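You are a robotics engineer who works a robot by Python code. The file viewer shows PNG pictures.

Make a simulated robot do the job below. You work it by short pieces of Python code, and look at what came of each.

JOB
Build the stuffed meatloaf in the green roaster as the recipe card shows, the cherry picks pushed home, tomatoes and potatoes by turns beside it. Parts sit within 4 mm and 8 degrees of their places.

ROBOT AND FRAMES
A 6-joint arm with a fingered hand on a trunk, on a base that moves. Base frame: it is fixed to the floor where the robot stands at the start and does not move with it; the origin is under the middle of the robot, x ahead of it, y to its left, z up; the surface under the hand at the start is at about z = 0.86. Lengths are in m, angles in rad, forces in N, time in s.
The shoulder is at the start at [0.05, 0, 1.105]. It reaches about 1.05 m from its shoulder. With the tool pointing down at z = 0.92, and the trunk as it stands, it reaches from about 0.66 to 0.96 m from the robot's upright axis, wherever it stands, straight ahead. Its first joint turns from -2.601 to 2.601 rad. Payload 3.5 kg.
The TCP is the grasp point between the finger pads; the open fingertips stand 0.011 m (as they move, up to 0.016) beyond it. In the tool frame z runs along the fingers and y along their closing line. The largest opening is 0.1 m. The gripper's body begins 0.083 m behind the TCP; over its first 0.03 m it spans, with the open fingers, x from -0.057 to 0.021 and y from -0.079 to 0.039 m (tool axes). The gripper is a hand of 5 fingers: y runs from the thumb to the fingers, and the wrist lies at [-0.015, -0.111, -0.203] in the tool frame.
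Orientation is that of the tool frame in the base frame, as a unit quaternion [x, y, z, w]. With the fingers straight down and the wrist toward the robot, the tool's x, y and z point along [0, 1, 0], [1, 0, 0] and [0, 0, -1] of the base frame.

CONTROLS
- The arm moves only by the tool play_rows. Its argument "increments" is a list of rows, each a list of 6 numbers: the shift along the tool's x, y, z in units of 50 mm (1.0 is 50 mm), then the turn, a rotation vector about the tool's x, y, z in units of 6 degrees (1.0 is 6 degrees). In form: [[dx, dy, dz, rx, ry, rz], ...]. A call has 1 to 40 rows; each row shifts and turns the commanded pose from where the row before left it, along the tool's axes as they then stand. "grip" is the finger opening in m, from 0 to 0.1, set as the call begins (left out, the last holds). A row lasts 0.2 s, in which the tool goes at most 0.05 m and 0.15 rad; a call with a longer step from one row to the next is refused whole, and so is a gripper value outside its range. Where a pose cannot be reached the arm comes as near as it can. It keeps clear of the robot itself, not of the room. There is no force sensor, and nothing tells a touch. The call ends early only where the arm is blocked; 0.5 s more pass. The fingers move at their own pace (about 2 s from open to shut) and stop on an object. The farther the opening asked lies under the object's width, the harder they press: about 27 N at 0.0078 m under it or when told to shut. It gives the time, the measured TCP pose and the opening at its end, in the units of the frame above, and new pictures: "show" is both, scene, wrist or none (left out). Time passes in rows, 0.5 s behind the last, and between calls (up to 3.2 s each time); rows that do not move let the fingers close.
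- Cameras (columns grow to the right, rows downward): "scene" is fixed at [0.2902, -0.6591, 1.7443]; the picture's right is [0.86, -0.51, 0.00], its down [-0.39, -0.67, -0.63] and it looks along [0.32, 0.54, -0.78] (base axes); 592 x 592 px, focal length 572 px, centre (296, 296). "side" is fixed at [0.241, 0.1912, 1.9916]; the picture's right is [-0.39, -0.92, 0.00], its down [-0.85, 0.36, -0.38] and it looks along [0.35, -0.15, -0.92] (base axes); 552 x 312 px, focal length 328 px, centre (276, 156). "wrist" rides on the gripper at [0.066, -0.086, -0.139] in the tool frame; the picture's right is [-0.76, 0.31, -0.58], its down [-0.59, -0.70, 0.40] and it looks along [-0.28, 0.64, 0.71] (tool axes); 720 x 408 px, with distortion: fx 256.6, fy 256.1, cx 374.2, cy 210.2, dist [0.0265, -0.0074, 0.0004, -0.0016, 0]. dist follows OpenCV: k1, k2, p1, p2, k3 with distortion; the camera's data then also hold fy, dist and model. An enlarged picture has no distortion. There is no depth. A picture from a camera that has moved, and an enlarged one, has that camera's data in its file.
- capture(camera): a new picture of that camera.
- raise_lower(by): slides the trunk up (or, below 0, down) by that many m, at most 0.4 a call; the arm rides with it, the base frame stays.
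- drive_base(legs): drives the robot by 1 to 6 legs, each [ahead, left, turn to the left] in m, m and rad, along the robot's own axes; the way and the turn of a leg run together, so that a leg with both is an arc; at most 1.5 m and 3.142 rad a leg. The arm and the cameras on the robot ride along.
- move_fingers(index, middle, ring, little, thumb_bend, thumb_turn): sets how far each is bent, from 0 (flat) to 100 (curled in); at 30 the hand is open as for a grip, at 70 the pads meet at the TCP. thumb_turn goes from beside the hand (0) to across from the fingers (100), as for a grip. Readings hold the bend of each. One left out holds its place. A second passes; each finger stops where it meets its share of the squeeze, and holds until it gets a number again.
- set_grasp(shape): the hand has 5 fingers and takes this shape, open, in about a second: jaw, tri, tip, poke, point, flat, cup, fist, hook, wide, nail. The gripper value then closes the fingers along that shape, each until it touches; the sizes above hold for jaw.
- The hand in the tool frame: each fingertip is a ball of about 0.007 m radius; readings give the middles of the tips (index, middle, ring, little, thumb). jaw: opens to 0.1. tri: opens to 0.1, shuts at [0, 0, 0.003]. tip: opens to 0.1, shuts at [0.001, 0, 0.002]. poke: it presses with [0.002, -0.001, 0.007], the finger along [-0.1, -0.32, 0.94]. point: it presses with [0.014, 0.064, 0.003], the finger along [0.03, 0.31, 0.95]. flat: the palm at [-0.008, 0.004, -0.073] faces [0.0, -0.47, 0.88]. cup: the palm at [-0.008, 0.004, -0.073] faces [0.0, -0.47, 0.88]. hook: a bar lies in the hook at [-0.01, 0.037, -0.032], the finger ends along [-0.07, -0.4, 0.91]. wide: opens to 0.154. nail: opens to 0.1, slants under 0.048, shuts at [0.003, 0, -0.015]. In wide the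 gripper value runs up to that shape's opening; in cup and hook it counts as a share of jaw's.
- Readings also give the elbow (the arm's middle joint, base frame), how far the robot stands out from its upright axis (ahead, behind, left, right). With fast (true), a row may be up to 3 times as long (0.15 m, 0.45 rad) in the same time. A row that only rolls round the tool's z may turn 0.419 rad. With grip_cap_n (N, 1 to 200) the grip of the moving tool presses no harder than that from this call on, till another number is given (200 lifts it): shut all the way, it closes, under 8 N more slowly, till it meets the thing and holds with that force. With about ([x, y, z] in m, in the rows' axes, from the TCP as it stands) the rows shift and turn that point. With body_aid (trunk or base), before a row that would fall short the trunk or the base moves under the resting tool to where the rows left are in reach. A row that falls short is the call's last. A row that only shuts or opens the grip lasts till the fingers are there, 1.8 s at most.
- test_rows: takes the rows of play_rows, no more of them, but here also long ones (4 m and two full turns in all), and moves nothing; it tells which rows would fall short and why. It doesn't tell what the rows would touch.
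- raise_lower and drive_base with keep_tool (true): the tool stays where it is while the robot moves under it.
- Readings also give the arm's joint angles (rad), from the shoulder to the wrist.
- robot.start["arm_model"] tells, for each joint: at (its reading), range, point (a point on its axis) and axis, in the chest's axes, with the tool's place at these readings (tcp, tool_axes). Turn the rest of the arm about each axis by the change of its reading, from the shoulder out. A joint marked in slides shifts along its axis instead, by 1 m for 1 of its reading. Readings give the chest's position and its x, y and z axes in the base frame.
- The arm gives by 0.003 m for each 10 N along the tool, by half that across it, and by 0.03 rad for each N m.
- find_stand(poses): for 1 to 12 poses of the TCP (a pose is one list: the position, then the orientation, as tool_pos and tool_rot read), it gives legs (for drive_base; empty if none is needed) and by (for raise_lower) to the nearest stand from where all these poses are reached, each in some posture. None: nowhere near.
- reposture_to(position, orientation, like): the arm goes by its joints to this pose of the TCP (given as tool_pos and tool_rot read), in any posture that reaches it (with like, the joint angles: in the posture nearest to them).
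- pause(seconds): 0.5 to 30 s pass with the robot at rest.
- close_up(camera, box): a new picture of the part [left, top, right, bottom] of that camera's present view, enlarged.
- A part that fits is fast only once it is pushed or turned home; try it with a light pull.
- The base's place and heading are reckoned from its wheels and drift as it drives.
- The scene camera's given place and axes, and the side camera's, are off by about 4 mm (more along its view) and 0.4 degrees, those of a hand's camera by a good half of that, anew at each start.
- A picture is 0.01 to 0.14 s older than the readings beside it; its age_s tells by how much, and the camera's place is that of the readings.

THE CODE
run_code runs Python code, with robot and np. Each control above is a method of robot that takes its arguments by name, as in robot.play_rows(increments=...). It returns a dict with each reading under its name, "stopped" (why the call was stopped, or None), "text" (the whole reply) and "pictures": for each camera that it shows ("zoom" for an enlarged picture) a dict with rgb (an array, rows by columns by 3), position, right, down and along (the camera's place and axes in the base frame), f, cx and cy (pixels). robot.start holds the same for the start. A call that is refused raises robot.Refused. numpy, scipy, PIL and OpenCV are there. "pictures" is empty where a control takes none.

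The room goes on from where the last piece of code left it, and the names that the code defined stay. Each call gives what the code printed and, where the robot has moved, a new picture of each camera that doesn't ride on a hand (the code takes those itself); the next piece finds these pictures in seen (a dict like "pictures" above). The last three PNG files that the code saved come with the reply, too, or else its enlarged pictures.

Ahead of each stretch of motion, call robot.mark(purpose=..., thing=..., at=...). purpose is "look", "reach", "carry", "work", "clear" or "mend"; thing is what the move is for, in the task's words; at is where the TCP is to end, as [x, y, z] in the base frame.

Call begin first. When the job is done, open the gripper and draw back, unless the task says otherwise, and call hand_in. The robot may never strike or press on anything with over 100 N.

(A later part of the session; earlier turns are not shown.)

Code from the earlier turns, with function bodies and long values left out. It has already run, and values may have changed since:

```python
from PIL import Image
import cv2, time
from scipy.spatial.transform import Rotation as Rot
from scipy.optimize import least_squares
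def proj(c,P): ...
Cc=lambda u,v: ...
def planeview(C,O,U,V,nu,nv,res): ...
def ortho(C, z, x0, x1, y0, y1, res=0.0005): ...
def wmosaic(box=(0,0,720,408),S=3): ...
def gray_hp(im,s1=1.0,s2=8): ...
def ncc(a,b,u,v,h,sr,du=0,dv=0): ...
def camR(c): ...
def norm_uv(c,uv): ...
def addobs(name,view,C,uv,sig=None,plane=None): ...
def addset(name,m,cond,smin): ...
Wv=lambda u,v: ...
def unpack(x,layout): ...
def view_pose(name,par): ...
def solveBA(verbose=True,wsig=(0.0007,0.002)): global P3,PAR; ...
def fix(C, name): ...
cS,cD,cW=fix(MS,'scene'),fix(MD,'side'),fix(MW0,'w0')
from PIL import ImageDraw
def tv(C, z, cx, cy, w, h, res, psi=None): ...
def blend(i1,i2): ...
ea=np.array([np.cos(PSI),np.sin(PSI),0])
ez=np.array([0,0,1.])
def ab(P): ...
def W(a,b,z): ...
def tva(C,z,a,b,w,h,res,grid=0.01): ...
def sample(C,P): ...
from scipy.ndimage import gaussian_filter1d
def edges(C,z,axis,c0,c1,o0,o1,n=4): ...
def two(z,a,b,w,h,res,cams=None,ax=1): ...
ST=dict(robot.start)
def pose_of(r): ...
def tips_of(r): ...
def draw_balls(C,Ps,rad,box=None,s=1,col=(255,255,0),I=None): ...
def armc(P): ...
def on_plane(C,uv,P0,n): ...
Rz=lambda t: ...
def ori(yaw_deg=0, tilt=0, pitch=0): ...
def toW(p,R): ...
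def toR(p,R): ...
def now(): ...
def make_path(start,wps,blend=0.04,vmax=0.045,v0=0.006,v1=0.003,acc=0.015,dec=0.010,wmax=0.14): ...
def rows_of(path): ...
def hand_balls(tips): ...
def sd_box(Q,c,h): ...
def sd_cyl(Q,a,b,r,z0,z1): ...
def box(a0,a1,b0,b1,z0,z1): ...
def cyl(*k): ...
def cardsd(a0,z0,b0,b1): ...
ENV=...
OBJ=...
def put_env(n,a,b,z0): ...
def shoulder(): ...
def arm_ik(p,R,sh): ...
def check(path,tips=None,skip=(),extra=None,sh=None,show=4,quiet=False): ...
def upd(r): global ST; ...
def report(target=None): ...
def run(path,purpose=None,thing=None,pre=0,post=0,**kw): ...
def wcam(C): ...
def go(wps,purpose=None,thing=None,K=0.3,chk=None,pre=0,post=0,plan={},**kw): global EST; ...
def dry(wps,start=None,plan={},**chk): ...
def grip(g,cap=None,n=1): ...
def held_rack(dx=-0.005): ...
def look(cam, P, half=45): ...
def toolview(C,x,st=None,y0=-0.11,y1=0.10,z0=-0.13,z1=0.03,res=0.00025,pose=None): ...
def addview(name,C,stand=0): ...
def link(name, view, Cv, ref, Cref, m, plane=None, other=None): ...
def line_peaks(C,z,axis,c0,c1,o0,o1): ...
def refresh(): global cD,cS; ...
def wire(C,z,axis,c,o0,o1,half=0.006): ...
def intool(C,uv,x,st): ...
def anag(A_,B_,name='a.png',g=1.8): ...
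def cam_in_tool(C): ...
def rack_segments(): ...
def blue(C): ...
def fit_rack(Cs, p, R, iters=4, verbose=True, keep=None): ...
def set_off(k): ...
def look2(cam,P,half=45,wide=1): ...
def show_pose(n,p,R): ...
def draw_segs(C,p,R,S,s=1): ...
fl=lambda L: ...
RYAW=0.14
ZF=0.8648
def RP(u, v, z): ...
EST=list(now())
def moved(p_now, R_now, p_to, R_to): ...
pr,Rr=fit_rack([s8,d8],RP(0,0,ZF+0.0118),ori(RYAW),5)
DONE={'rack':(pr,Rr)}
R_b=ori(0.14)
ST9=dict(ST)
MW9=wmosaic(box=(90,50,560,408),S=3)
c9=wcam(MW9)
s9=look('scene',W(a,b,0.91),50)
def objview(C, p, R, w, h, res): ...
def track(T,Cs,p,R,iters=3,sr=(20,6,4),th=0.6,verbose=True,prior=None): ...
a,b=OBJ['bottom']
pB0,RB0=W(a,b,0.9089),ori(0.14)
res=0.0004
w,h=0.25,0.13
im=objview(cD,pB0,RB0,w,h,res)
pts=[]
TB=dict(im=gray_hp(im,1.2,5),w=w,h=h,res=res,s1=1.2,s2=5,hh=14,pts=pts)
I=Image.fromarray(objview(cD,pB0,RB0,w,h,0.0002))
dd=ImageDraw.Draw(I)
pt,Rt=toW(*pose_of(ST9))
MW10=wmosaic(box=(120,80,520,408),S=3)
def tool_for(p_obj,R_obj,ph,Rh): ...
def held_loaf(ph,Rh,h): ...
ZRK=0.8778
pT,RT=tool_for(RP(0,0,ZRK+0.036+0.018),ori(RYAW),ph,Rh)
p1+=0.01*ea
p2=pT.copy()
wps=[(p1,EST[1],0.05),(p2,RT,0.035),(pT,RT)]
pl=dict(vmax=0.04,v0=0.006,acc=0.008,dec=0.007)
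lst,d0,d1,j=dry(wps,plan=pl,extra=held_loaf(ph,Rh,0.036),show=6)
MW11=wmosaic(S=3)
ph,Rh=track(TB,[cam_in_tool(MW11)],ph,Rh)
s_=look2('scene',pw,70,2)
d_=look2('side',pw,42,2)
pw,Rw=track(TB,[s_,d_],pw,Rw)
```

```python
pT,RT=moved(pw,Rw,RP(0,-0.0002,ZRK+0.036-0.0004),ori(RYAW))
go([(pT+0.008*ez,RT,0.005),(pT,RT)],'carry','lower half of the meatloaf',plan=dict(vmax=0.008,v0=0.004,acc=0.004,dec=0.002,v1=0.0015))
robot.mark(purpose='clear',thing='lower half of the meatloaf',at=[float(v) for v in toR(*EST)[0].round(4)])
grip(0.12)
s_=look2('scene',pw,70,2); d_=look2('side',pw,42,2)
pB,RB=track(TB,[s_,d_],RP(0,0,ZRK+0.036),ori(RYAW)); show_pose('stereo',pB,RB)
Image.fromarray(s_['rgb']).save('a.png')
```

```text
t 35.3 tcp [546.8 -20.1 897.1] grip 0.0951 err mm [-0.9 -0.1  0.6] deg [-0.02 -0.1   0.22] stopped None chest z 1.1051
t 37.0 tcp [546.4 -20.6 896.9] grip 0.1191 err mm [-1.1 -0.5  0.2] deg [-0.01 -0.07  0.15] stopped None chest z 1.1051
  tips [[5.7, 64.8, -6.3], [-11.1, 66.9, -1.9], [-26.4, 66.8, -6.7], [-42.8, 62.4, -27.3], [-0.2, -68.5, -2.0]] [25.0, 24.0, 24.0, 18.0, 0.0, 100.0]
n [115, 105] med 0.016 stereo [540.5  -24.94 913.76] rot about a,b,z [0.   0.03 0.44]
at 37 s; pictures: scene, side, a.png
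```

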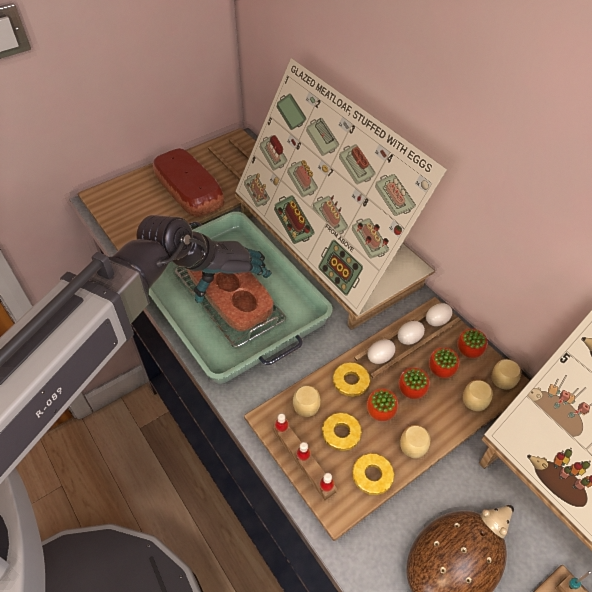

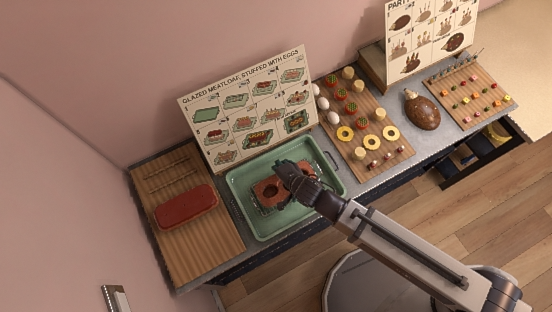

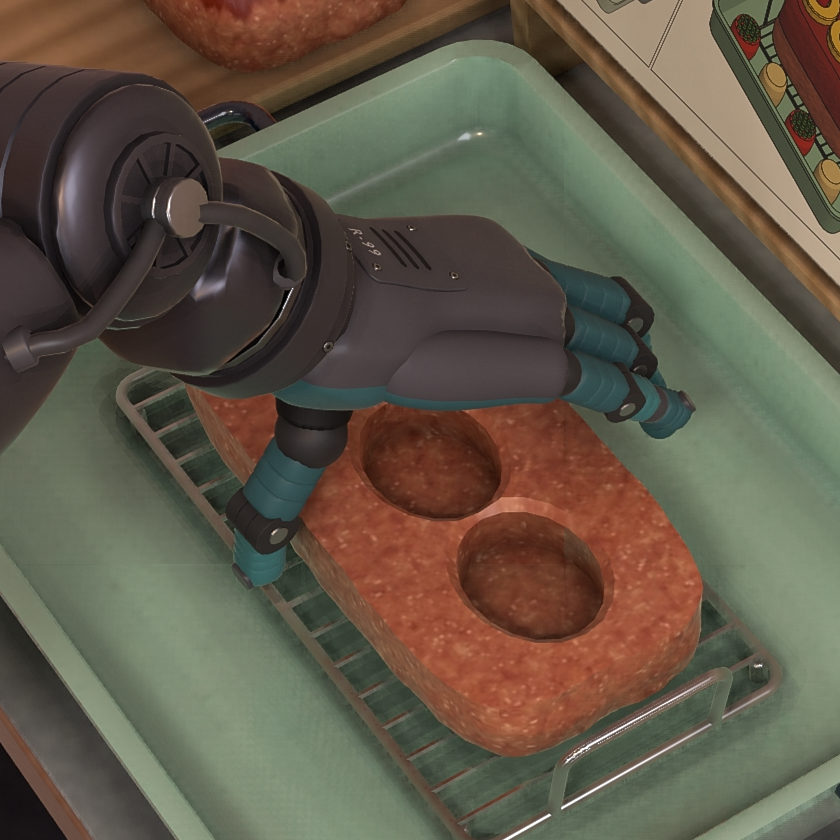

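```python
DONE['bottom']=(pB,RB); put_env('bottom',*ab(pB)[:2],ZRK)
from scipy.spatial import ConvexHull
def ell_cloud(a,b,c,n=60):
    t,u=np.meshgrid(np.linspace(0,np.pi,n),np.linspace(0,2*np.pi,2*n,endpoint=False))
    return np.c_[(a*np.cos(t)).ravel(),(b*np.sin(t)*np.cos(u)).ravel(),(c*np.sin(t)*np.sin(u)).ravel()]
def rev_cloud(prof,n=96):
    u=np.linspace(0,2*np.pi,n,endpoint=False)
    return np.vstack([np.c_[r*np.cos(u),r*np.sin(u),np.full(n,z)] for r,z in prof])
def contour(C,X,p,R,step):
    q=proj(C,p+X@R.T); v=ConvexHull(q).vertices; v=np.r_[v,v[0]]
    s=np.r_[0,np.cumsum(np.linalg.norm(np.diff(q[v],axis=0),axis=1))]; t=np.arange(0,s[-1],step)
    Xc=np.stack([np.interp(t,s,X[v,j]) for j in range(3)],1); qc=proj(C,p+Xc@R.T)
    T=np.roll(qc,-1,0)-np.roll(qc,1,0); N=np.c_[T[:,1],-T[:,0]]; N/=np.linalg.norm(N,axis=1)[:,None]
    N*=np.sign(((qc-qc.mean(0))*N).sum(1))[:,None]
    return Xc,qc,N
def isin(kind,c):
    r,g,b=c[...,0]+1,c[...,1]+1,c[...,2]+1
    return {'egg':(g/r>0.76)&(b/r>0.66)&(g/r<1.02)&(r>85),'tom':(g/r<0.42)&(b/r<0.36)&(r>50),'cherry':(g/r<0.36)&(r>50),
            'pot':(g/r>0.66)&(g/r<0.93)&(b/r<0.72)&(r>60),'ring':(g/r>0.62)&(g/r<0.95)&(b/r<0.62)&(r>60),'knob':(g/r>0.76)&(b/r>0.6)&(g/r<1.02)&(r>85),'any':r>0}[kind]
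def fit_sil(parts,Cs,p,R,dof='xyz',iters=4,rng=(0.005,0.002,0.001),verbose=True,shape=None,x0=None,draw=None,rprior=0.3):
    # parts: list of (cloud or function of shape parameters, colour kind)
    xs=np.zeros(0) if x0 is None else np.array(x0,float)
    for it in range(iters):
        obs=[]
        for C in Cs:
            im=np.asarray(C['rgb']).astype(np.float32); ppm=C['f']/((p-C['position'])@C['along']); rg=rng[min(it,len(rng)-1)]*ppm
            for X,kind in parts:
                sc=xs if len(xs) else np.ones(3)
                Xc,qc,N=contour(C,X*sc,p,R,max(2.0,0.0012*ppm)); Xc=Xc/sc
                pad=max(3,0.0009*ppm); ss=np.arange(-rg-2*pad,rg+2*pad+0.01,0.5)
                G=(qc[:,None,:]+N[:,None,:]*ss[None,:,None]-0.5).astype(np.float32)
                pr=cv2.remap(im,G[...,0],G[...,1],cv2.INTER_LINEAR)
                g=np.linalg.norm(gaussian_filter1d(pr,2,axis=1,order=1),axis=2); k=int(pad*2)
                ok=np.roll(isin(kind,pr),k,1)&(np.abs(ss)<=rg)[None]
                g2=g*ok*(g>=np.roll(g,1,1))*(g>=np.roll(g,-1,1))*(1-0.3*np.abs(ss)/rg)*np.where(np.roll(isin(kind,pr),-k,1),0.5,1)
                j=g2.argmax(1); i=np.arange(len(j)); good=g2[i,j]>1.0
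                out=pr[i,np.minimum(j+k,len(ss)-1)]; teal=(out[:,2]>out[:,0]*1.08)&(out[:,1]>out[:,0]*1.15); dark=out.max(1)<62
                good&=~teal&~(dark&(out[:,2]>0.72*out[:,0]))
                if good.any(): obs.append((C,Xc[good],qc[good]+N[good]*ss[j[good]][:,None],N[good],ppm))
        idx=[ 'xyzabc'.index(ch) for ch in dof]
        def pose(x):
            d=np.zeros(6); d[idx]=x[:len(idx)]; return p+W(*d[:3]),Rot.from_rotvec(W(*d[3:])).as_matrix()@R
        def f(x):
            pp,RR=pose(x); sc=xs*(1+x[len(idx):]) if len(xs) else 1
            d=np.zeros(6); d[idx]=x[:len(idx)]
            return np.concatenate([((proj(C,pp+(X*sc)@RR.T)-Q)*N).sum(1)/ppm*1000 for C,X,Q,N,ppm in obs]+[d[3:]*rprior,d[:3]*10])
        s=least_squares(f,np.zeros(len(idx)+len(xs)),loss='cauchy',f_scale=0.7 if it==0 else 0.2,x_scale=[0.001 if i<3 else 0.02 for i in idx]+[0.02]*len(xs))
        p,R=pose(s.x)
        if len(xs): xs=xs*(1+s.x[len(idx):])
    if verbose: print('n',[len(o[1]) for o in obs],'med %.2f'%np.median(np.abs(s.fun)),xs.round(3) if len(xs) else '',end=' ')
    if draw:
        tiles=[]
        for C in Cs:
            ppm=C['f']/((p-C['position'])@C['along']); c=proj(C,p)[0]; hw=0.05*ppm; sc_=500/(2*hw); o=c-hw
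            M=np.array([[sc_,0,(0.5-o[0])*sc_-0.5],[0,sc_,(0.5-o[1])*sc_-0.5]]); I=Image.fromarray(cv2.warpAffine(np.asarray(C['rgb']),M,(500,500),flags=cv2.INTER_CUBIC)); d=ImageDraw.Draw(I)
            for X,kind in parts:
                for q in (contour(C,X*(xs if len(xs) else 1),p,R,0.002*ppm)[1]-o)*sc_: d.ellipse([q[0]-1,q[1]-1,q[0]+1,q[1]+1],fill=(0,80,255))
            tiles.append(np.array(I))
        DRAWN.append(np.hstack(tiles))
    return p,R
DRAWN=[]
def flush(name='a.png'):
    w=max(t.shape[1] for t in DRAWN); Image.fromarray(np.vstack([np.pad(t,((0,0),(0,w-t.shape[1]),(0,0))) for t in DRAWN])).save(name); DRAWN.clear()
EGG=ell_cloud(0.026,0.019,0.019); EG={}
for n in ('egg1','egg2','egg3'):
    p,R=fit_sil([(EGG,'egg')],[cS,cD],W(*OBJ[n],0.892),ori(-90),'xyzc',x0=[1,1,1] if n!='egg3' else None,draw=True); show_pose(n,p,R); EG[n]=(p,R)
flush()
```

```text
n [122, 73] med 0.06 [1.057 1.042 1.044] egg1 [ 685.79 -312.84  892.18] rot about a,b,z [ -0.     0.   -90.02]
n [122, 66] med 0.07 [1.059 1.041 1.051] egg2 [ 757.66 -312.72  892.17] rot about a,b,z [ -0.     0.   -90.15]
n [108, 62] med 0.24  egg3 [ 827.75 -313.48  892.31] rot about a,b,z [ -0.     0.   -96.18]
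at 37 s; pictures: a.png
```

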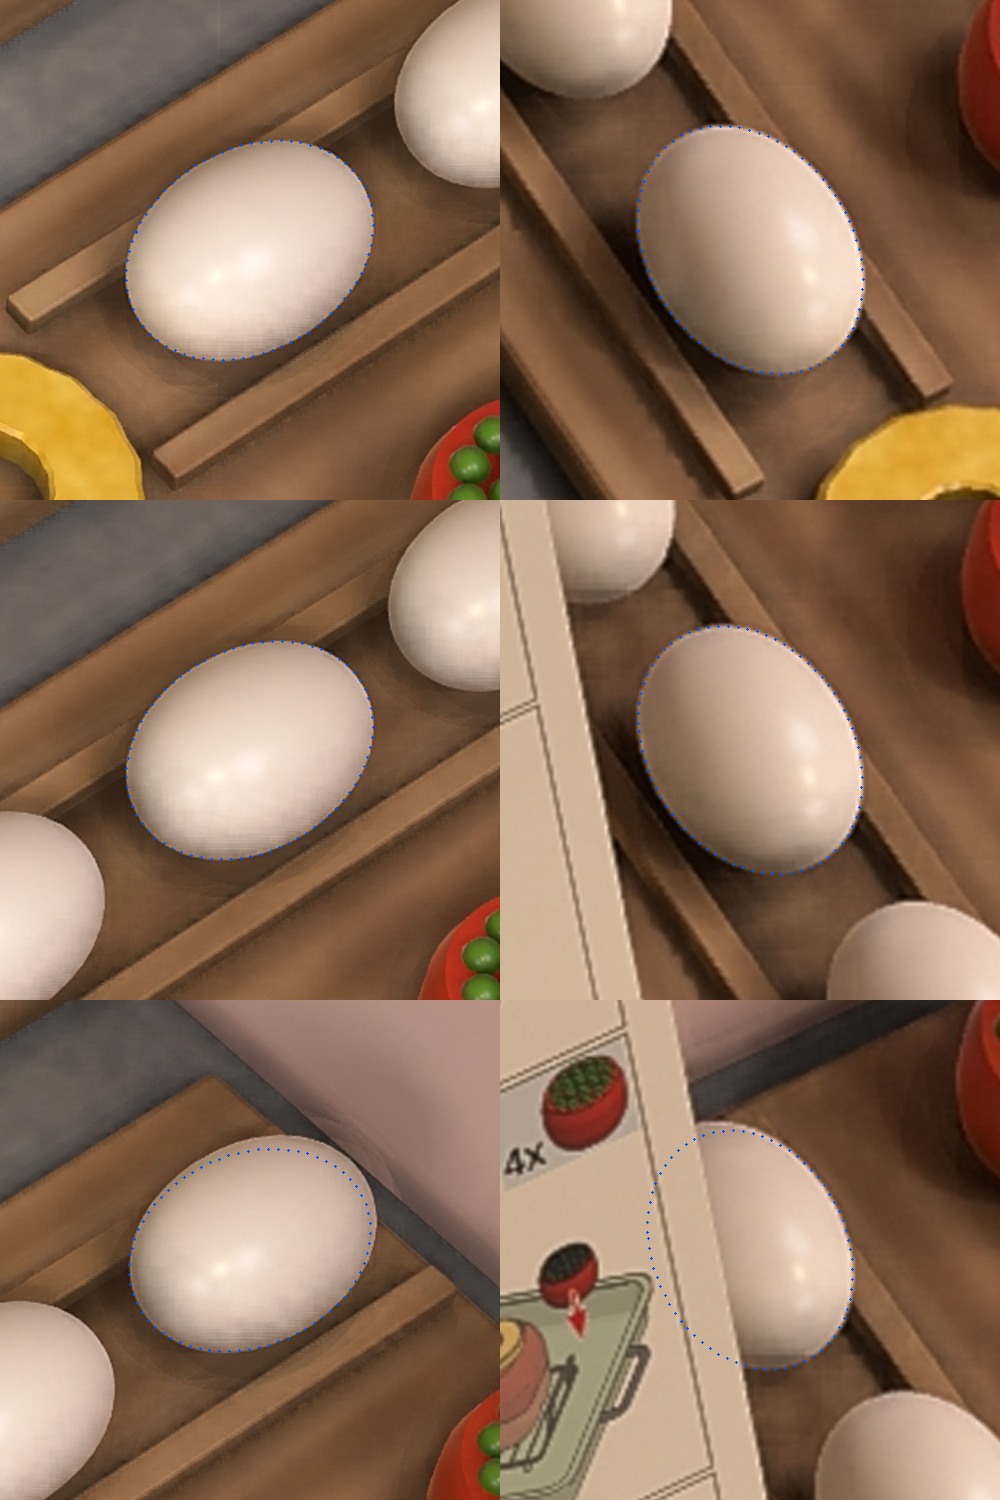

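```python
EGG=ell_cloud(0.0274,0.0198,0.0198)
EG['egg3']=fit_sil([(EGG,'egg')],[cS,cD],W(0.8295,-0.3126,0.8922),ori(-90),'xyc'); show_pose('egg3',*EG['egg3'])
def egg_env(n,p,R):
    c=ab(p); u=ab(R[:,0])
    def f(Q):
        t=np.clip((Q-c)@u,-0.008,0.008); return np.linalg.norm(Q-c-np.outer(t,u),axis=1)-0.0198
    ENV[n]=f
for n in EG: egg_env(n,*EG[n])
def tips_at(g):
    y=g/2+0.007; dz=0.005*max(0,1-((y-0.032)/0.025)**2)
    return [[0.006,y-0.0005,0.001+dz],[-0.011,y,0.004+dz],[-0.0275,y+0.0005,0+dz],[-0.043,y-0.002,-0.012-0.009*g/0.1+dz],[0,-y-0.001,0.003+dz]]
def egg_grasp(n,tilt,up=0.003):
    R=ori(90,tilt); return EG[n][0]+up*ez-R@np.array([-0.0015,-0.0005,0.0065]),R
pG,RG=egg_grasp('egg1',12)
w1=[(EST[0]+np.array([0,0,0.05])-0.004*ea,EST[1])]
dry(w1)
w2=[(W(0.575,-0.16,1.0),ori(40,5),0.08),(W(0.64,-0.312,0.985),ori(88,12),0.05),(pG+0.045*ez,RG)]
dry(w2,start=w1[0],tips=tips_at(0.052),show=5); dry(w2,start=w1[0],tips=tips_at(0.085),show=5)
for n,t in (('egg1',12),('egg2',12),('egg3',22)):
    p,R=egg_grasp(n,t); dry([(p,R)],start=(p+0.045*ez,R),tips=tips_at(0.052),show=7,skip={'egg1':(),'egg2':('egg1',),'egg3':('egg1','egg2')}[n])
```

```text
n [112, 70] med 0.09  egg3 [ 829.46 -312.65  892.2 ] rot about a,b,z [ -0.     0.   -90.74]
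rows 4 reach 0.514..0.515 j5 1.09 | bottom-thumb -0.2@0; rack-thumb 11.6@0; pan floor-thumb 25.6@0; counter-thumb 30.4@0
rows 16 reach 0.502..0.696 j5 1.61 | bottom-thumb 16.5@0; card-ring 18.5@16; tom2-thumb 26.0@16; egg1-thumb 28.8@16; stand-middle 31.2@16
rows 16 reach 0.502..0.696 j5 1.61 | card-ring 9.4@16; bottom-thumb 19.0@0; stand-middle 19.1@16; tom2-thumb 20.3@16; egg1-thumb 41.4@16
rows 4 reach 0.694..0.696 j5 1.59 | egg1-thumb 5.2@4; tom2-thumb 7.3@4; rails-thumb 9.0@4; boardR-thumb 12.1@4; card-ring 13.8@3; stand-middle 17.0@4; egg2-little 24.0@4
rows 4 reach 0.764..0.766 j5 1.57 | egg2-thumb 5.2@4; tom3-thumb 7.2@4; rails-thumb 9.0@4; boardR-thumb 12.1@4; stand-middle 16.9@4; card-index 21.3@0; egg3-little 23.9@4
rows 4 reach 0.800..0.801 j5 1.42 | egg3-thumb 5.2@4; tom4-thumb 7.5@4; rails-thumb 8.8@4; boardR-thumb 12.0@4; back wall-little 13.9@0; stand-middle 16.8@4; counter-thumb 24.8@4
at 37 s; pictures: none, as the robot has not moved
```

```python
go([(EST[0]+np.array([0,0,0.05])-0.005*ea,EST[1])],'clear','lower half of the meatloaf',plan=dict(v0=0.008,v1=0.015))
w2[-1]=(pG+0.035*ez,RG)
go(w2,'reach','egg 1',grip=0.053); print(ST['fingertips'],ST['bend'])
ST12=dict(ST); MW12=wmosaic(box=(120,80,560,408),S=3); c12=wcam(MW12)
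s_=look('scene',EST[0],45); d_=look('side',EST[0],35)
p,R=fit_sil([(EGG,'egg')],[c12],*EG['egg1'],'xy'); show_pose('egg by wrist',p,R)
Bs,nm=hand_balls(ST['fingertips']); p0,R0=EST
draw_balls(c12,p0+np.array(ST['fingertips'])@R0.T,[0.007]*4+[0.0085]).save('a.png')
draw_balls(s_,p0+np.array(ST['fingertips'])@R0.T,[0.007]*4+[0.0085],s=1.7).save('b.png')
draw_balls(d_,p0+np.array(ST['fingertips'])@R0.T,[0.007]*4+[0.0085],s=2).save('c.png')
```

```text
t 38.1 tcp [541.9 -20.6 945.9] grip 0.1192 err mm [-0.6 -0.5 -0.8] deg [-0.1  -0.15  0.24] stopped None chest z 1.1051
t 41.6 tcp [ 683.3 -313.5  937. ] grip 0.0522 err mm [ 0.3 -1.2  0.8] deg [ 0.19  0.27 -0.31] stopped None chest z 1.1044
[[0.0067, 0.0348, 0.0034], [-0.0107, 0.0329, 0.0038], [-0.0274, 0.0337, -0.0001], [-0.0427, 0.036, -0.0129], [-0.0005, -0.0351, 0.0026]] [49.0, 49.0, 49.0, 49.0, 49.0, 100.0]
n [110] med 0.09  egg by wrist [ 686.38 -313.54  892.18] rot about a,b,z [ -0.     0.   -90.02]
at 42 s; pictures: scene, side, a.png, b.png, c.png
```

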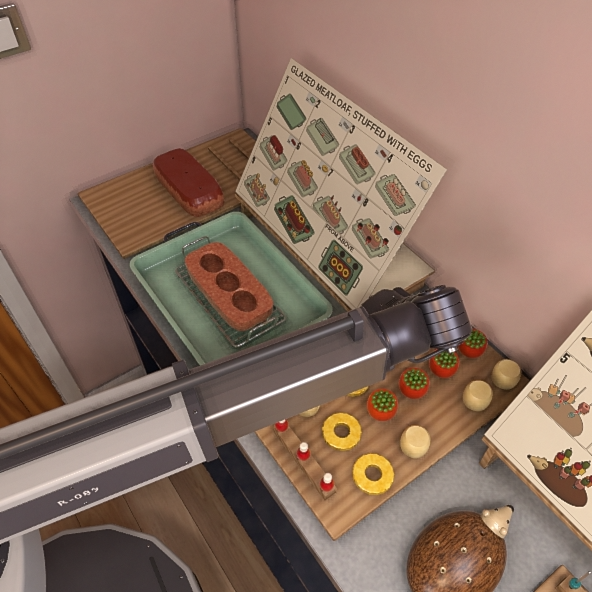

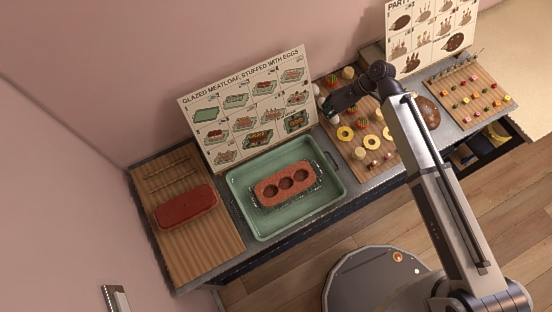

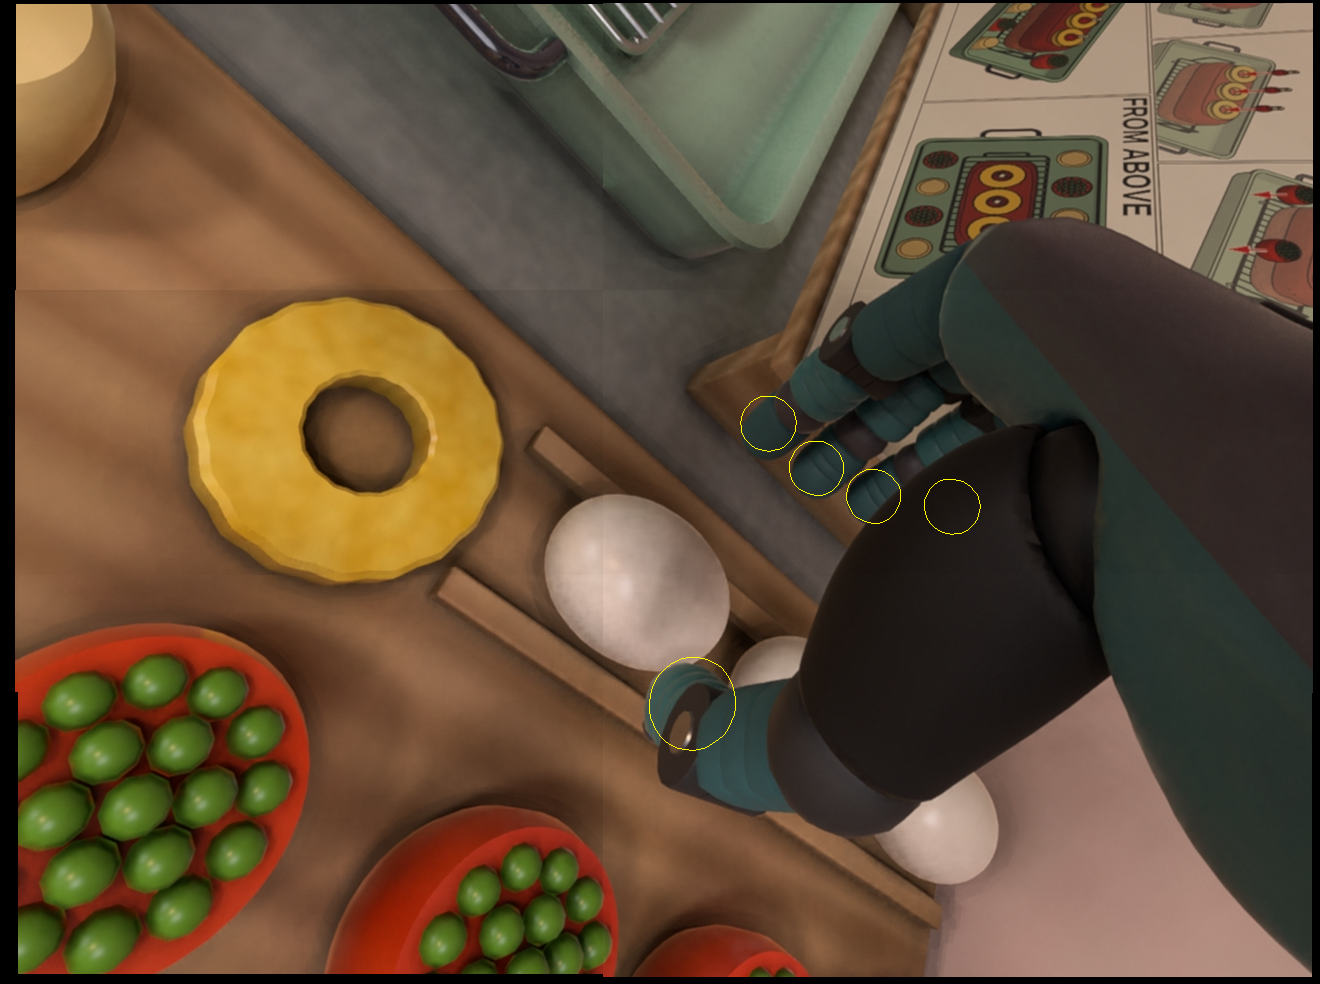

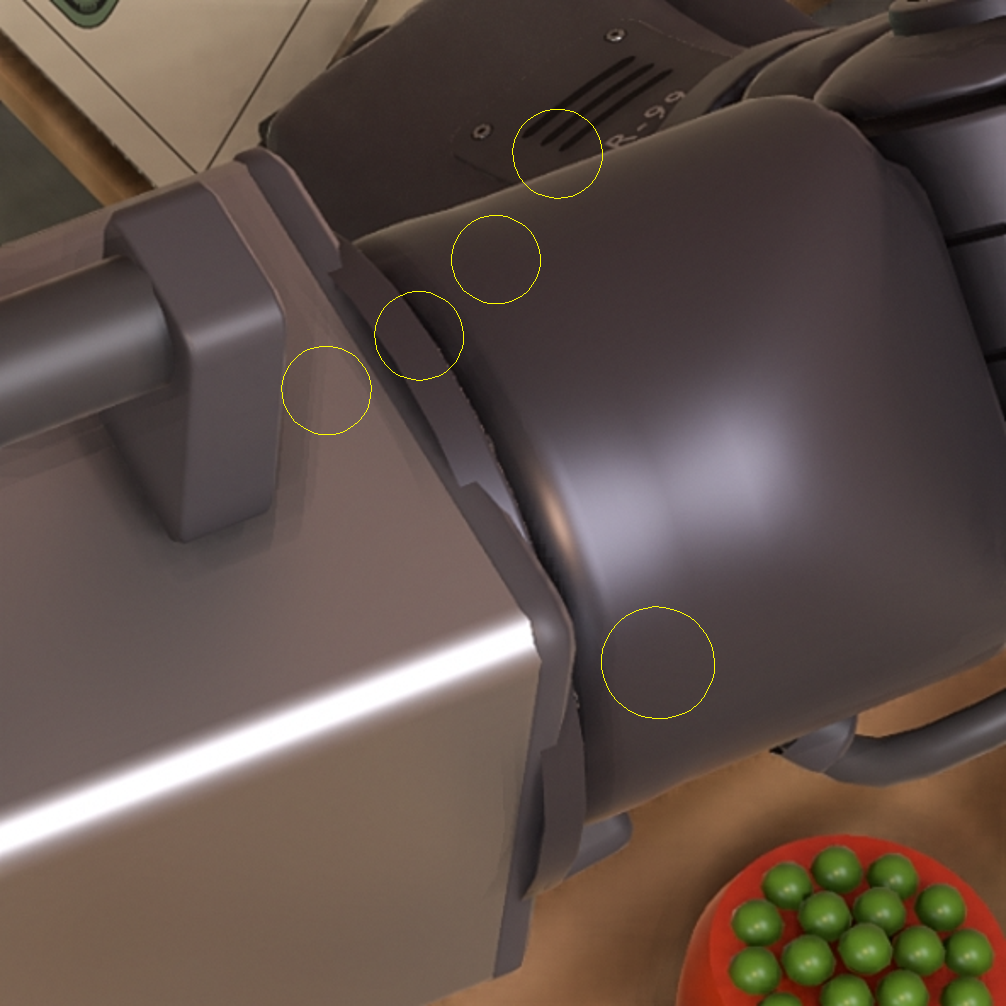

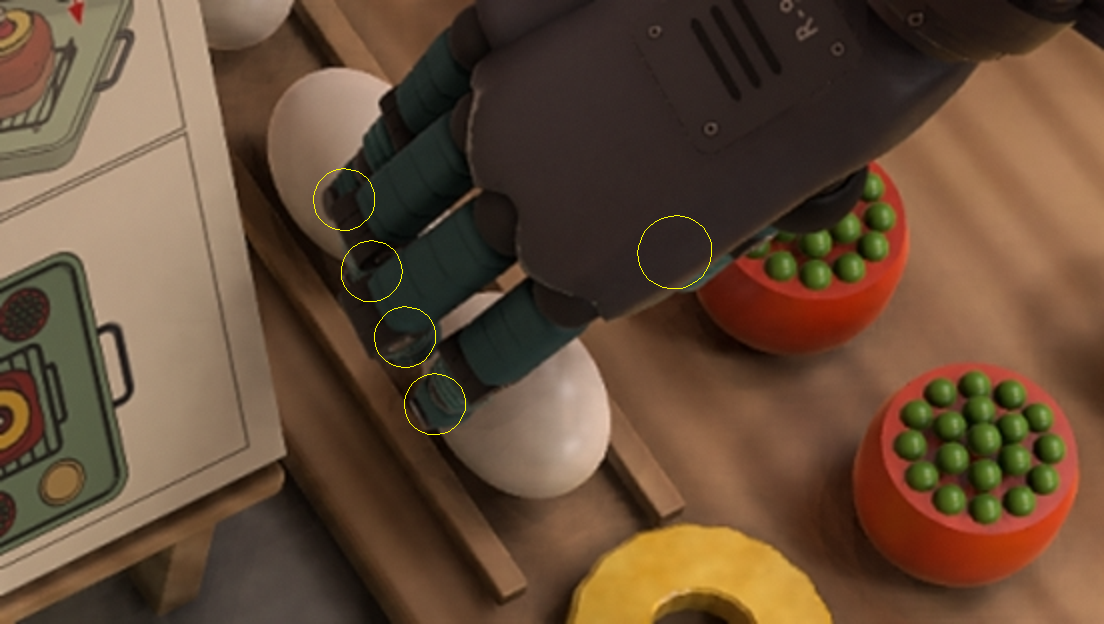

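```python
def tips_at(g):
    y=g/2+0.007
    return [[0.006,y+0.0005,0.002],[-0.011,y,0.004],[-0.0275,y+0.0005,0],[-0.043,y+0.001,-0.012-0.009*max(0,g-0.05)/0.05],[0,-y-0.001,0.003]]
def egg_grasp(n,tilt,up=0.002):
    R=ori(90,tilt); return EG[n][0]+up*ez-R@np.array([-0.0018,-0.0007,0.003]),R
pG,RG=egg_grasp('egg1',12)
dry([(pG,RG)],show=5)
go([(pG,RG)],'reach','egg 1',plan=dict(vmax=0.015,acc=0.008,dec=0.005,v1=0.002))
grip(0.030,8)
ENV.pop('egg1')
def inhand(parts,p,R,dof='xyz',box=(200,130,480,340),**k):
    global MWh
    MWh=wmosaic(box=box,S=3); C=cam_in_tool(MWh)
    # express the camera in the world by the estimated tool pose, fit there, and give the pose in the tool frame
    D=dict(C); D['position']=EST[0]+EST[1]@C['position']
    for a_ in ('right','down','along'): D[a_]=EST[1]@C[a_]
    p,R=fit_sil(parts,[D],p,R,dof,**k); ph=EST[1].T@(p-EST[0]); print('in hand',(ph*1000).round(2),end=' '); show_pose('world',p,R)
    return ph,EST[1].T@R,D
ph,Rh,D=inhand([(EGG,'egg')],*EG['egg1'],'xyzc',draw=True); flush()
Image.fromarray(MWh['rgb']).save('b.png')
```

```text
rows 4 reach 0.692..0.693 j5 1.58 | egg1-thumb 6.2@4; tom2-thumb 6.8@4; card-middle 8.1@4; rails-thumb 10.2@4; stand-middle 11.6@4
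t 43.1 tcp [ 683.5 -312.1  896.7] grip 0.0522 err mm [ 0.1  0.  -0. ] deg [ 0.03 -0.19 -0.09] stopped None chest z 1.1044
t 44.2 tcp [ 683.8 -312.2  896.3] grip 0.0374 err mm [ 0.4 -0.1 -0.4] deg [ 0.02 -0.13 -0.06] stopped None chest z 1.1044
  tips [[6.0, 24.7, 4.4], [-11.6, 26.0, 3.5], [-27.2, 21.3, 0.0], [-43.1, 23.4, -12.2], [0.0, -24.7, 1.5]] [56.0, 55.0, 59.0, 59.0, 55.0, 100.0]
n [53] med 0.18  in hand [-7.31  6.86 19.61] world [ 694.68 -305.27  879.09] rot about a,b,z [  -0.      0.   -109.88]
at 44 s; pictures: scene, side, a.png, b.png
```

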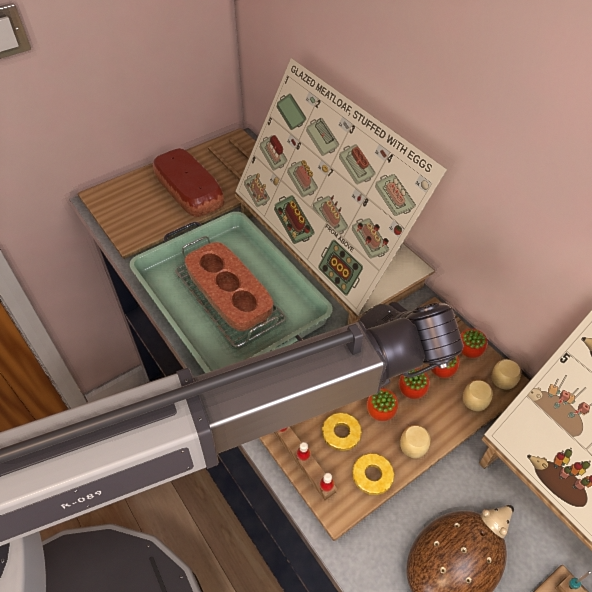

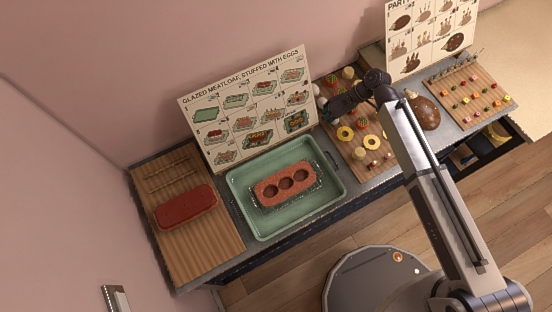

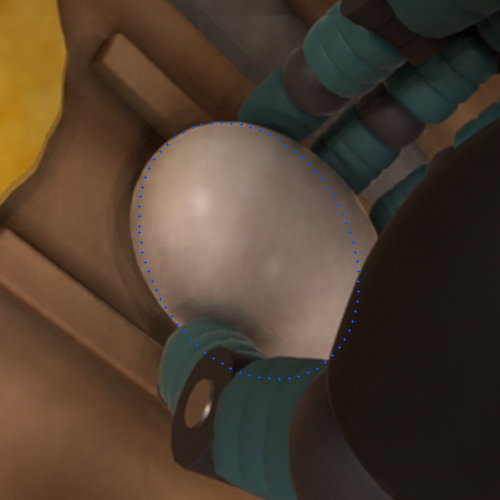

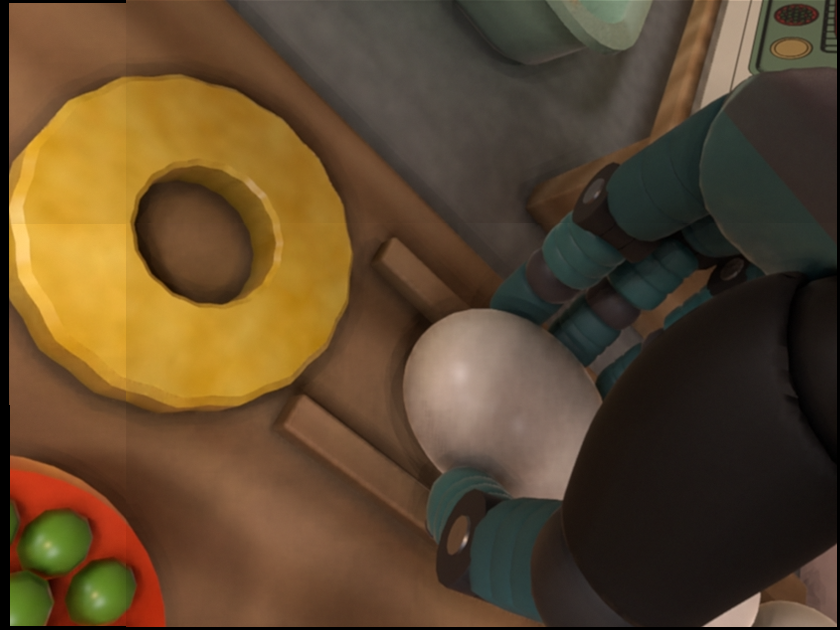

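```python
_isin=isin
def isin(kind,c):
    r,g,b=c[...,0]+1,c[...,1]+1,c[...,2]+1
    if kind=='egg': return (g/r>0.70)&(b/r>0.58)&(g/r<1.02)&(r>62)
    return _isin(kind,c)
d_=look('side',EST[0],30)
p,R=fit_sil([(EGG,'egg')],[D,d_],*EG['egg1'],'xyc',rng=(0.003,0.0015,0.001),draw=True); show_pose('egg',p,R); flush()
ph,Rh=EST[1].T@(p-EST[0]),EST[1].T@R; print(ph*1000)
```

```text
n [50, 24] med 0.06  egg [ 686.78 -312.17  892.18] rot about a,b,z [  0.     0.   -89.22]
[-2.32049638 -0.0422691   5.14492858]
at 44 s; pictures: a.png
```

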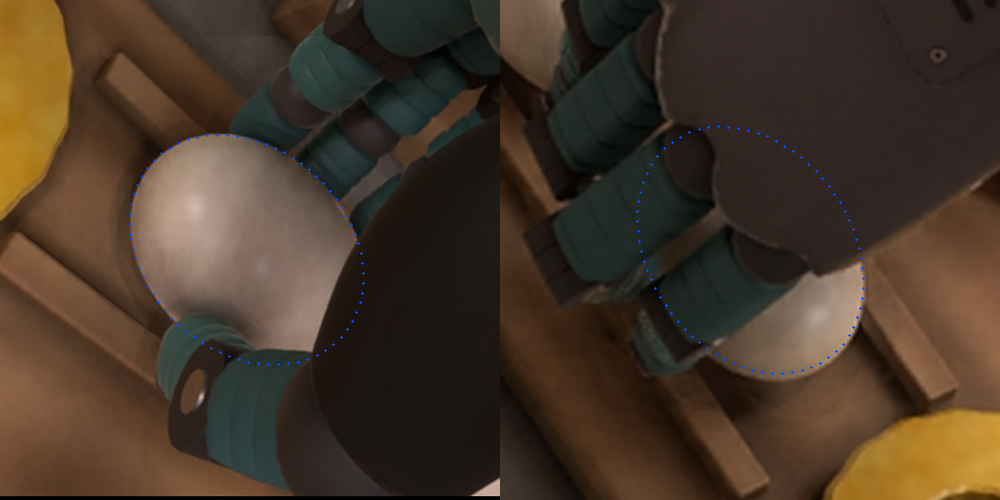

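```python
ph=np.array([-0.0018,0,0.0051])
def held_egg(ph,Rh): return np.array([np.r_[ph+Rh[:,0]*t,0.0198] for t in(-0.008,0,0.008)])
def cav(k,dz): return pB+RB[:,0]*k*0.06+dz*ez
def egg_release(k,ph,Rh,dz):
    # keep the egg's long axis level and along the loaf, with the closing line across it
    u=Rh[:,0]*np.sign(Rh[0,0]); y=np.array([0,1.,0]); y=y-u*(u@y); y/=np.linalg.norm(y); Ro=np.stack([u,y,np.cross(u,y)],1)
    return tool_for(cav(k,dz),RB,ph,Ro)
go([(EST[0]+0.03*ez,EST[1])],'carry','egg 1',plan=dict(vmax=0.014,v0=0.003,acc=0.004,v1=0.012))
assert ST['grip_width']>0.0335
pT,RT=egg_release(1,ph,Rh,0.034); show_pose('tcp',pT,RT)
wps=[(W(0.63,-0.305,0.985),ori(85,12),0.05),(W(0.565,-0.15,1.0),ori(35,12),0.08),(pT+0.04*ez,RT,0.04),(pT,RT)]
lst,d0,d1,j=dry(wps,extra=held_egg(ph,Rh),show=5)
assert lst[0][1][0]>0.003 and d0>0.485
go(wps,'carry','egg 1'); print(ST['fingertips'])
def wristcam(box=(200,130,480,340)):
    global MWh
    MWh=wmosaic(box=box,S=3); C=cam_in_tool(MWh); D=dict(C); D['position']=EST[0]+EST[1]@C['position']
    for a_ in ('right','down','along'): D[a_]=EST[1]@C[a_]
    return D
def locate(D,T,p,R):
    # places the wrist camera by a known textured plane
    p2,R2=track(T,[D],p,R); dR=R@R2.T; E=dict(D); E['position']=p+dR@(D['position']-p2)
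    for a_ in ('right','down','along'): E[a_]=dR@D[a_]
    pt=p+dR@(EST[0]-p2); print('tcp shift',(ab(pt-EST[0])*1000).round(2),'rot',np.degrees(ab(Rot.from_matrix(dR).as_rotvec())).round(2))
    return E,pt,dR@EST[1]
D=wristcam((130,110,480,408)); E,pt,Rt=locate(D,TB,pB,RB)
pw,Rw=EST[0]+EST[1]@ph,EST[1]@Rh; s_=look('scene',pw,40); d_=look('side',pw,30)
pw,Rw=fit_sil([(EGG,'egg')],[E,s_,d_],pw,Rw,'xyzac',rng=(0.003,0.0015,0.001),draw=True); show_pose('egg',pw,Rw); flush()
print('in hand',(Rt.T@(pw-pt)*1000).round(2)); show_pose('cavity',cav(1,0),RB)
Image.fromarray(E['rgb']).save('b.png')
```

```text
t 45.6 tcp [ 682.5 -311.3  927.1] grip 0.0357 err mm [-1.   0.8  0.4] deg [ 0.02 -0.13 -0.06] stopped None chest z 1.1044
tcp [540.06  37.88 952.37] rot about a,b,z [-12.05   0.07  -0.36]
rows 17 reach 0.497..0.692 j5 1.58 | bottom-held 14.2@17; card-ring 15.0@0; egg2-held 23.7@0; rails-held 24.4@0; tom2-thumb 26.5@0
t 49.6 tcp [539.3  36.6 951.7] grip 0.0344 err mm [-0.7 -1.3 -0.7] deg [-0.22 -0.06  0.18] stopped None chest z 1.1048
[[0.0056, 0.0244, 0.0025], [-0.0114, 0.025, 0.0046], [-0.0272, 0.0204, 0.0001], [-0.0416, 0.023, -0.0121], [0.0008, -0.0237, 0.0029]]
n [110] med 0.027 tcp shift [-0.78 -0.84  0.53] rot [-0.24  0.13 -0.02]
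n [52, 85, 4] med 0.06  egg [538.67  32.91 946.92] rot about a,b,z [ 2.0000e-02 -1.9600e+00  1.7978e+02]
in hand [-2.42 -0.35  6.45]
cavity [540.04  35.06 913.76] rot about a,b,z [0.   0.03 0.44]
at 50 s; pictures: scene, side, a.png, b.png
```

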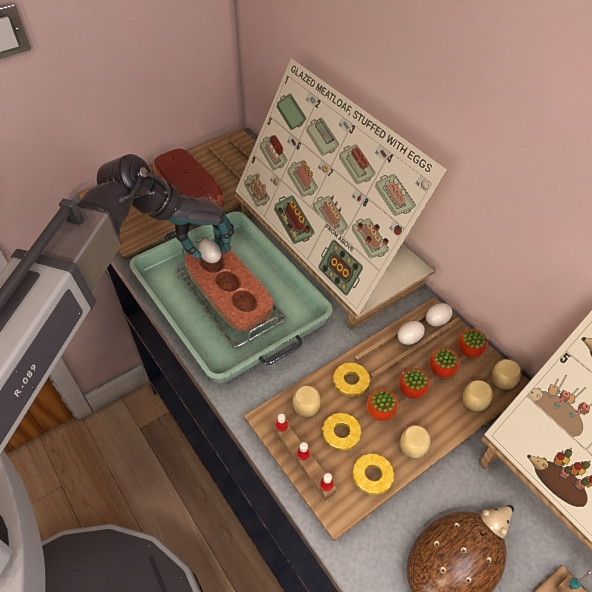

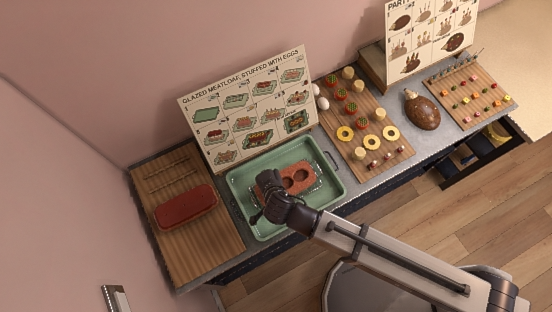

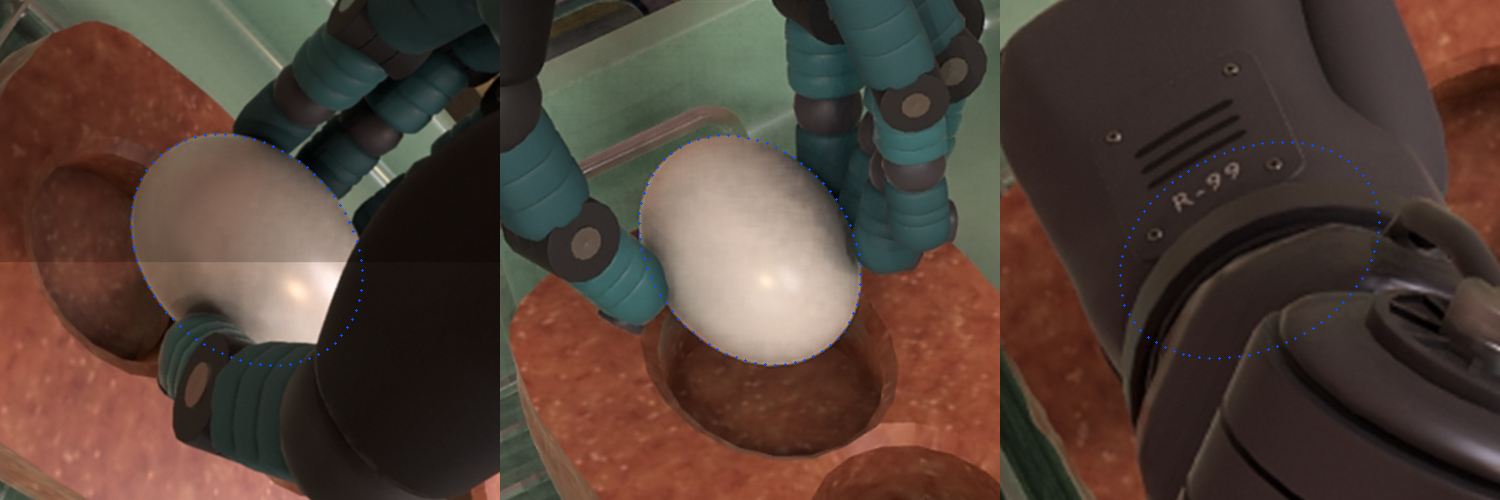

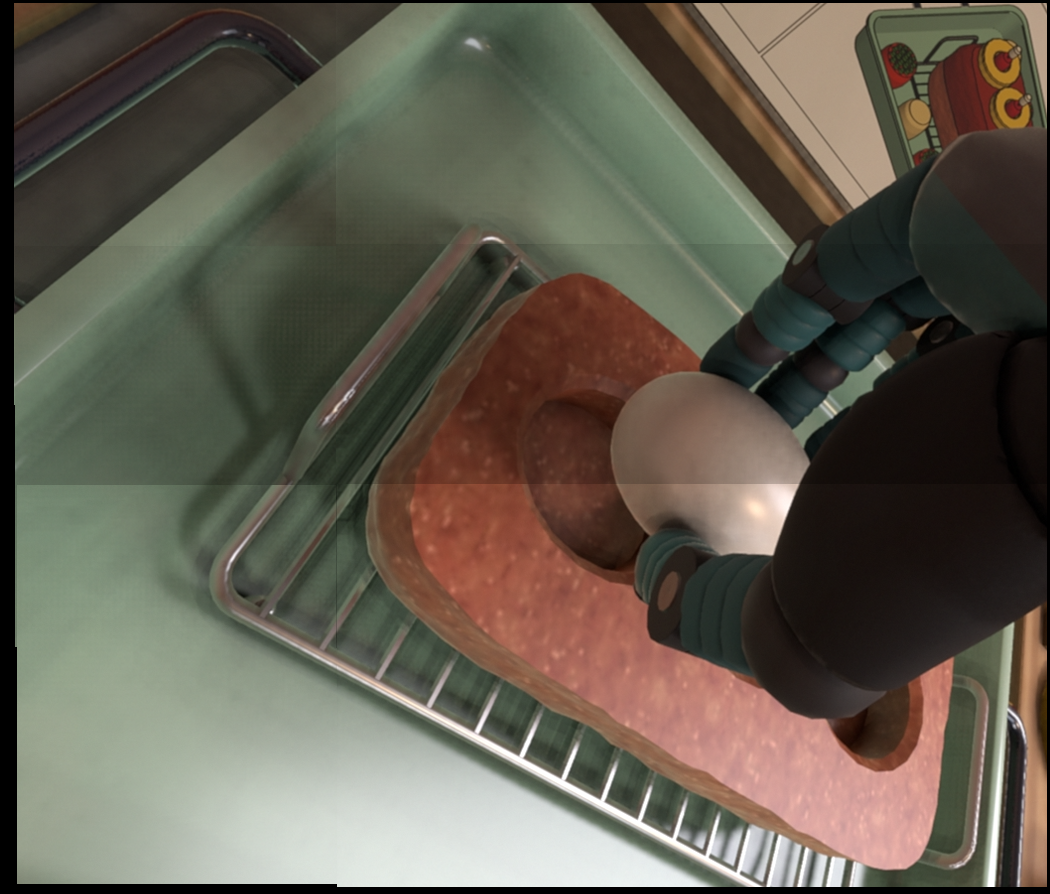

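```python
def mark(purpose,thing): robot.mark(purpose=purpose,thing=thing,at=[float(v) for v in toR(*EST)[0].round(4)])
def put_egg(k,pw,Rw,name,dz=0.0075):
    u=Rw[:,0]*np.sign(Rw[:,0]@RB[:,0]); dyaw=np.arctan2(np.cross(u,RB[:,0])[2],u@RB[:,0]); print('dyaw',np.degrees(dyaw).round(2),'slope',np.degrees(np.arcsin(u[2])).round(2))
    pT,RT=moved(pw,np.eye(3),cav(k,dz),Rz(dyaw))
    go([(pT+0.012*ez,RT,0.006),(pT,RT)],'carry',name,plan=dict(vmax=0.01,v0=0.005,acc=0.004,dec=0.002,v1=0.002))
    mark('clear',name); grip(0.052)
    s_=look('scene',cav(k,0),40)
    return s_
EST=[pt,Rt]
s_=put_egg(1,pw,Rw,'egg 1')
D=wristcam((130,110,480,408)); E,pt,Rt=locate(D,TB,pB,RB)
p,R=fit_sil([(EGG,'egg')],[E,s_],cav(1,0.001),RB,'xyzac',rng=(0.003,0.0015,0.001),draw=True); show_pose('egg',p,R); flush()
```

```text
dyaw 0.65 slope 1.25
t 50.9 tcp [541.1  40.  927.1] grip 0.0344 err mm [0.7 1.2 0.1] deg [ 0.   -0.22 -0.17] stopped None chest z 1.1048
t 52.3 tcp [541.   40.1 927.4] grip 0.0507 err mm [0.4 0.9 0.3] deg [ 0.   -0.15 -0.12] stopped None chest z 1.1048
  tips [[6.0, 33.2, 3.4], [-10.9, 33.2, 4.3], [-27.3, 33.7, 0.3], [-42.0, 35.6, -13.1], [0.6, -34.2, 2.8]] [50.0, 49.0, 50.0, 49.0, 50.0, 100.0]
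n [57] med 0.041 tcp shift [0.58 0.3  0.95] rot [-0.09 -0.02 -0.09]
n [85, 119] med 0.11  egg [540.19  37.51 914.22] rot about a,b,z [ 7.94 -0.24 -5.53]
at 52 s; pictures: scene, side, a.png
```

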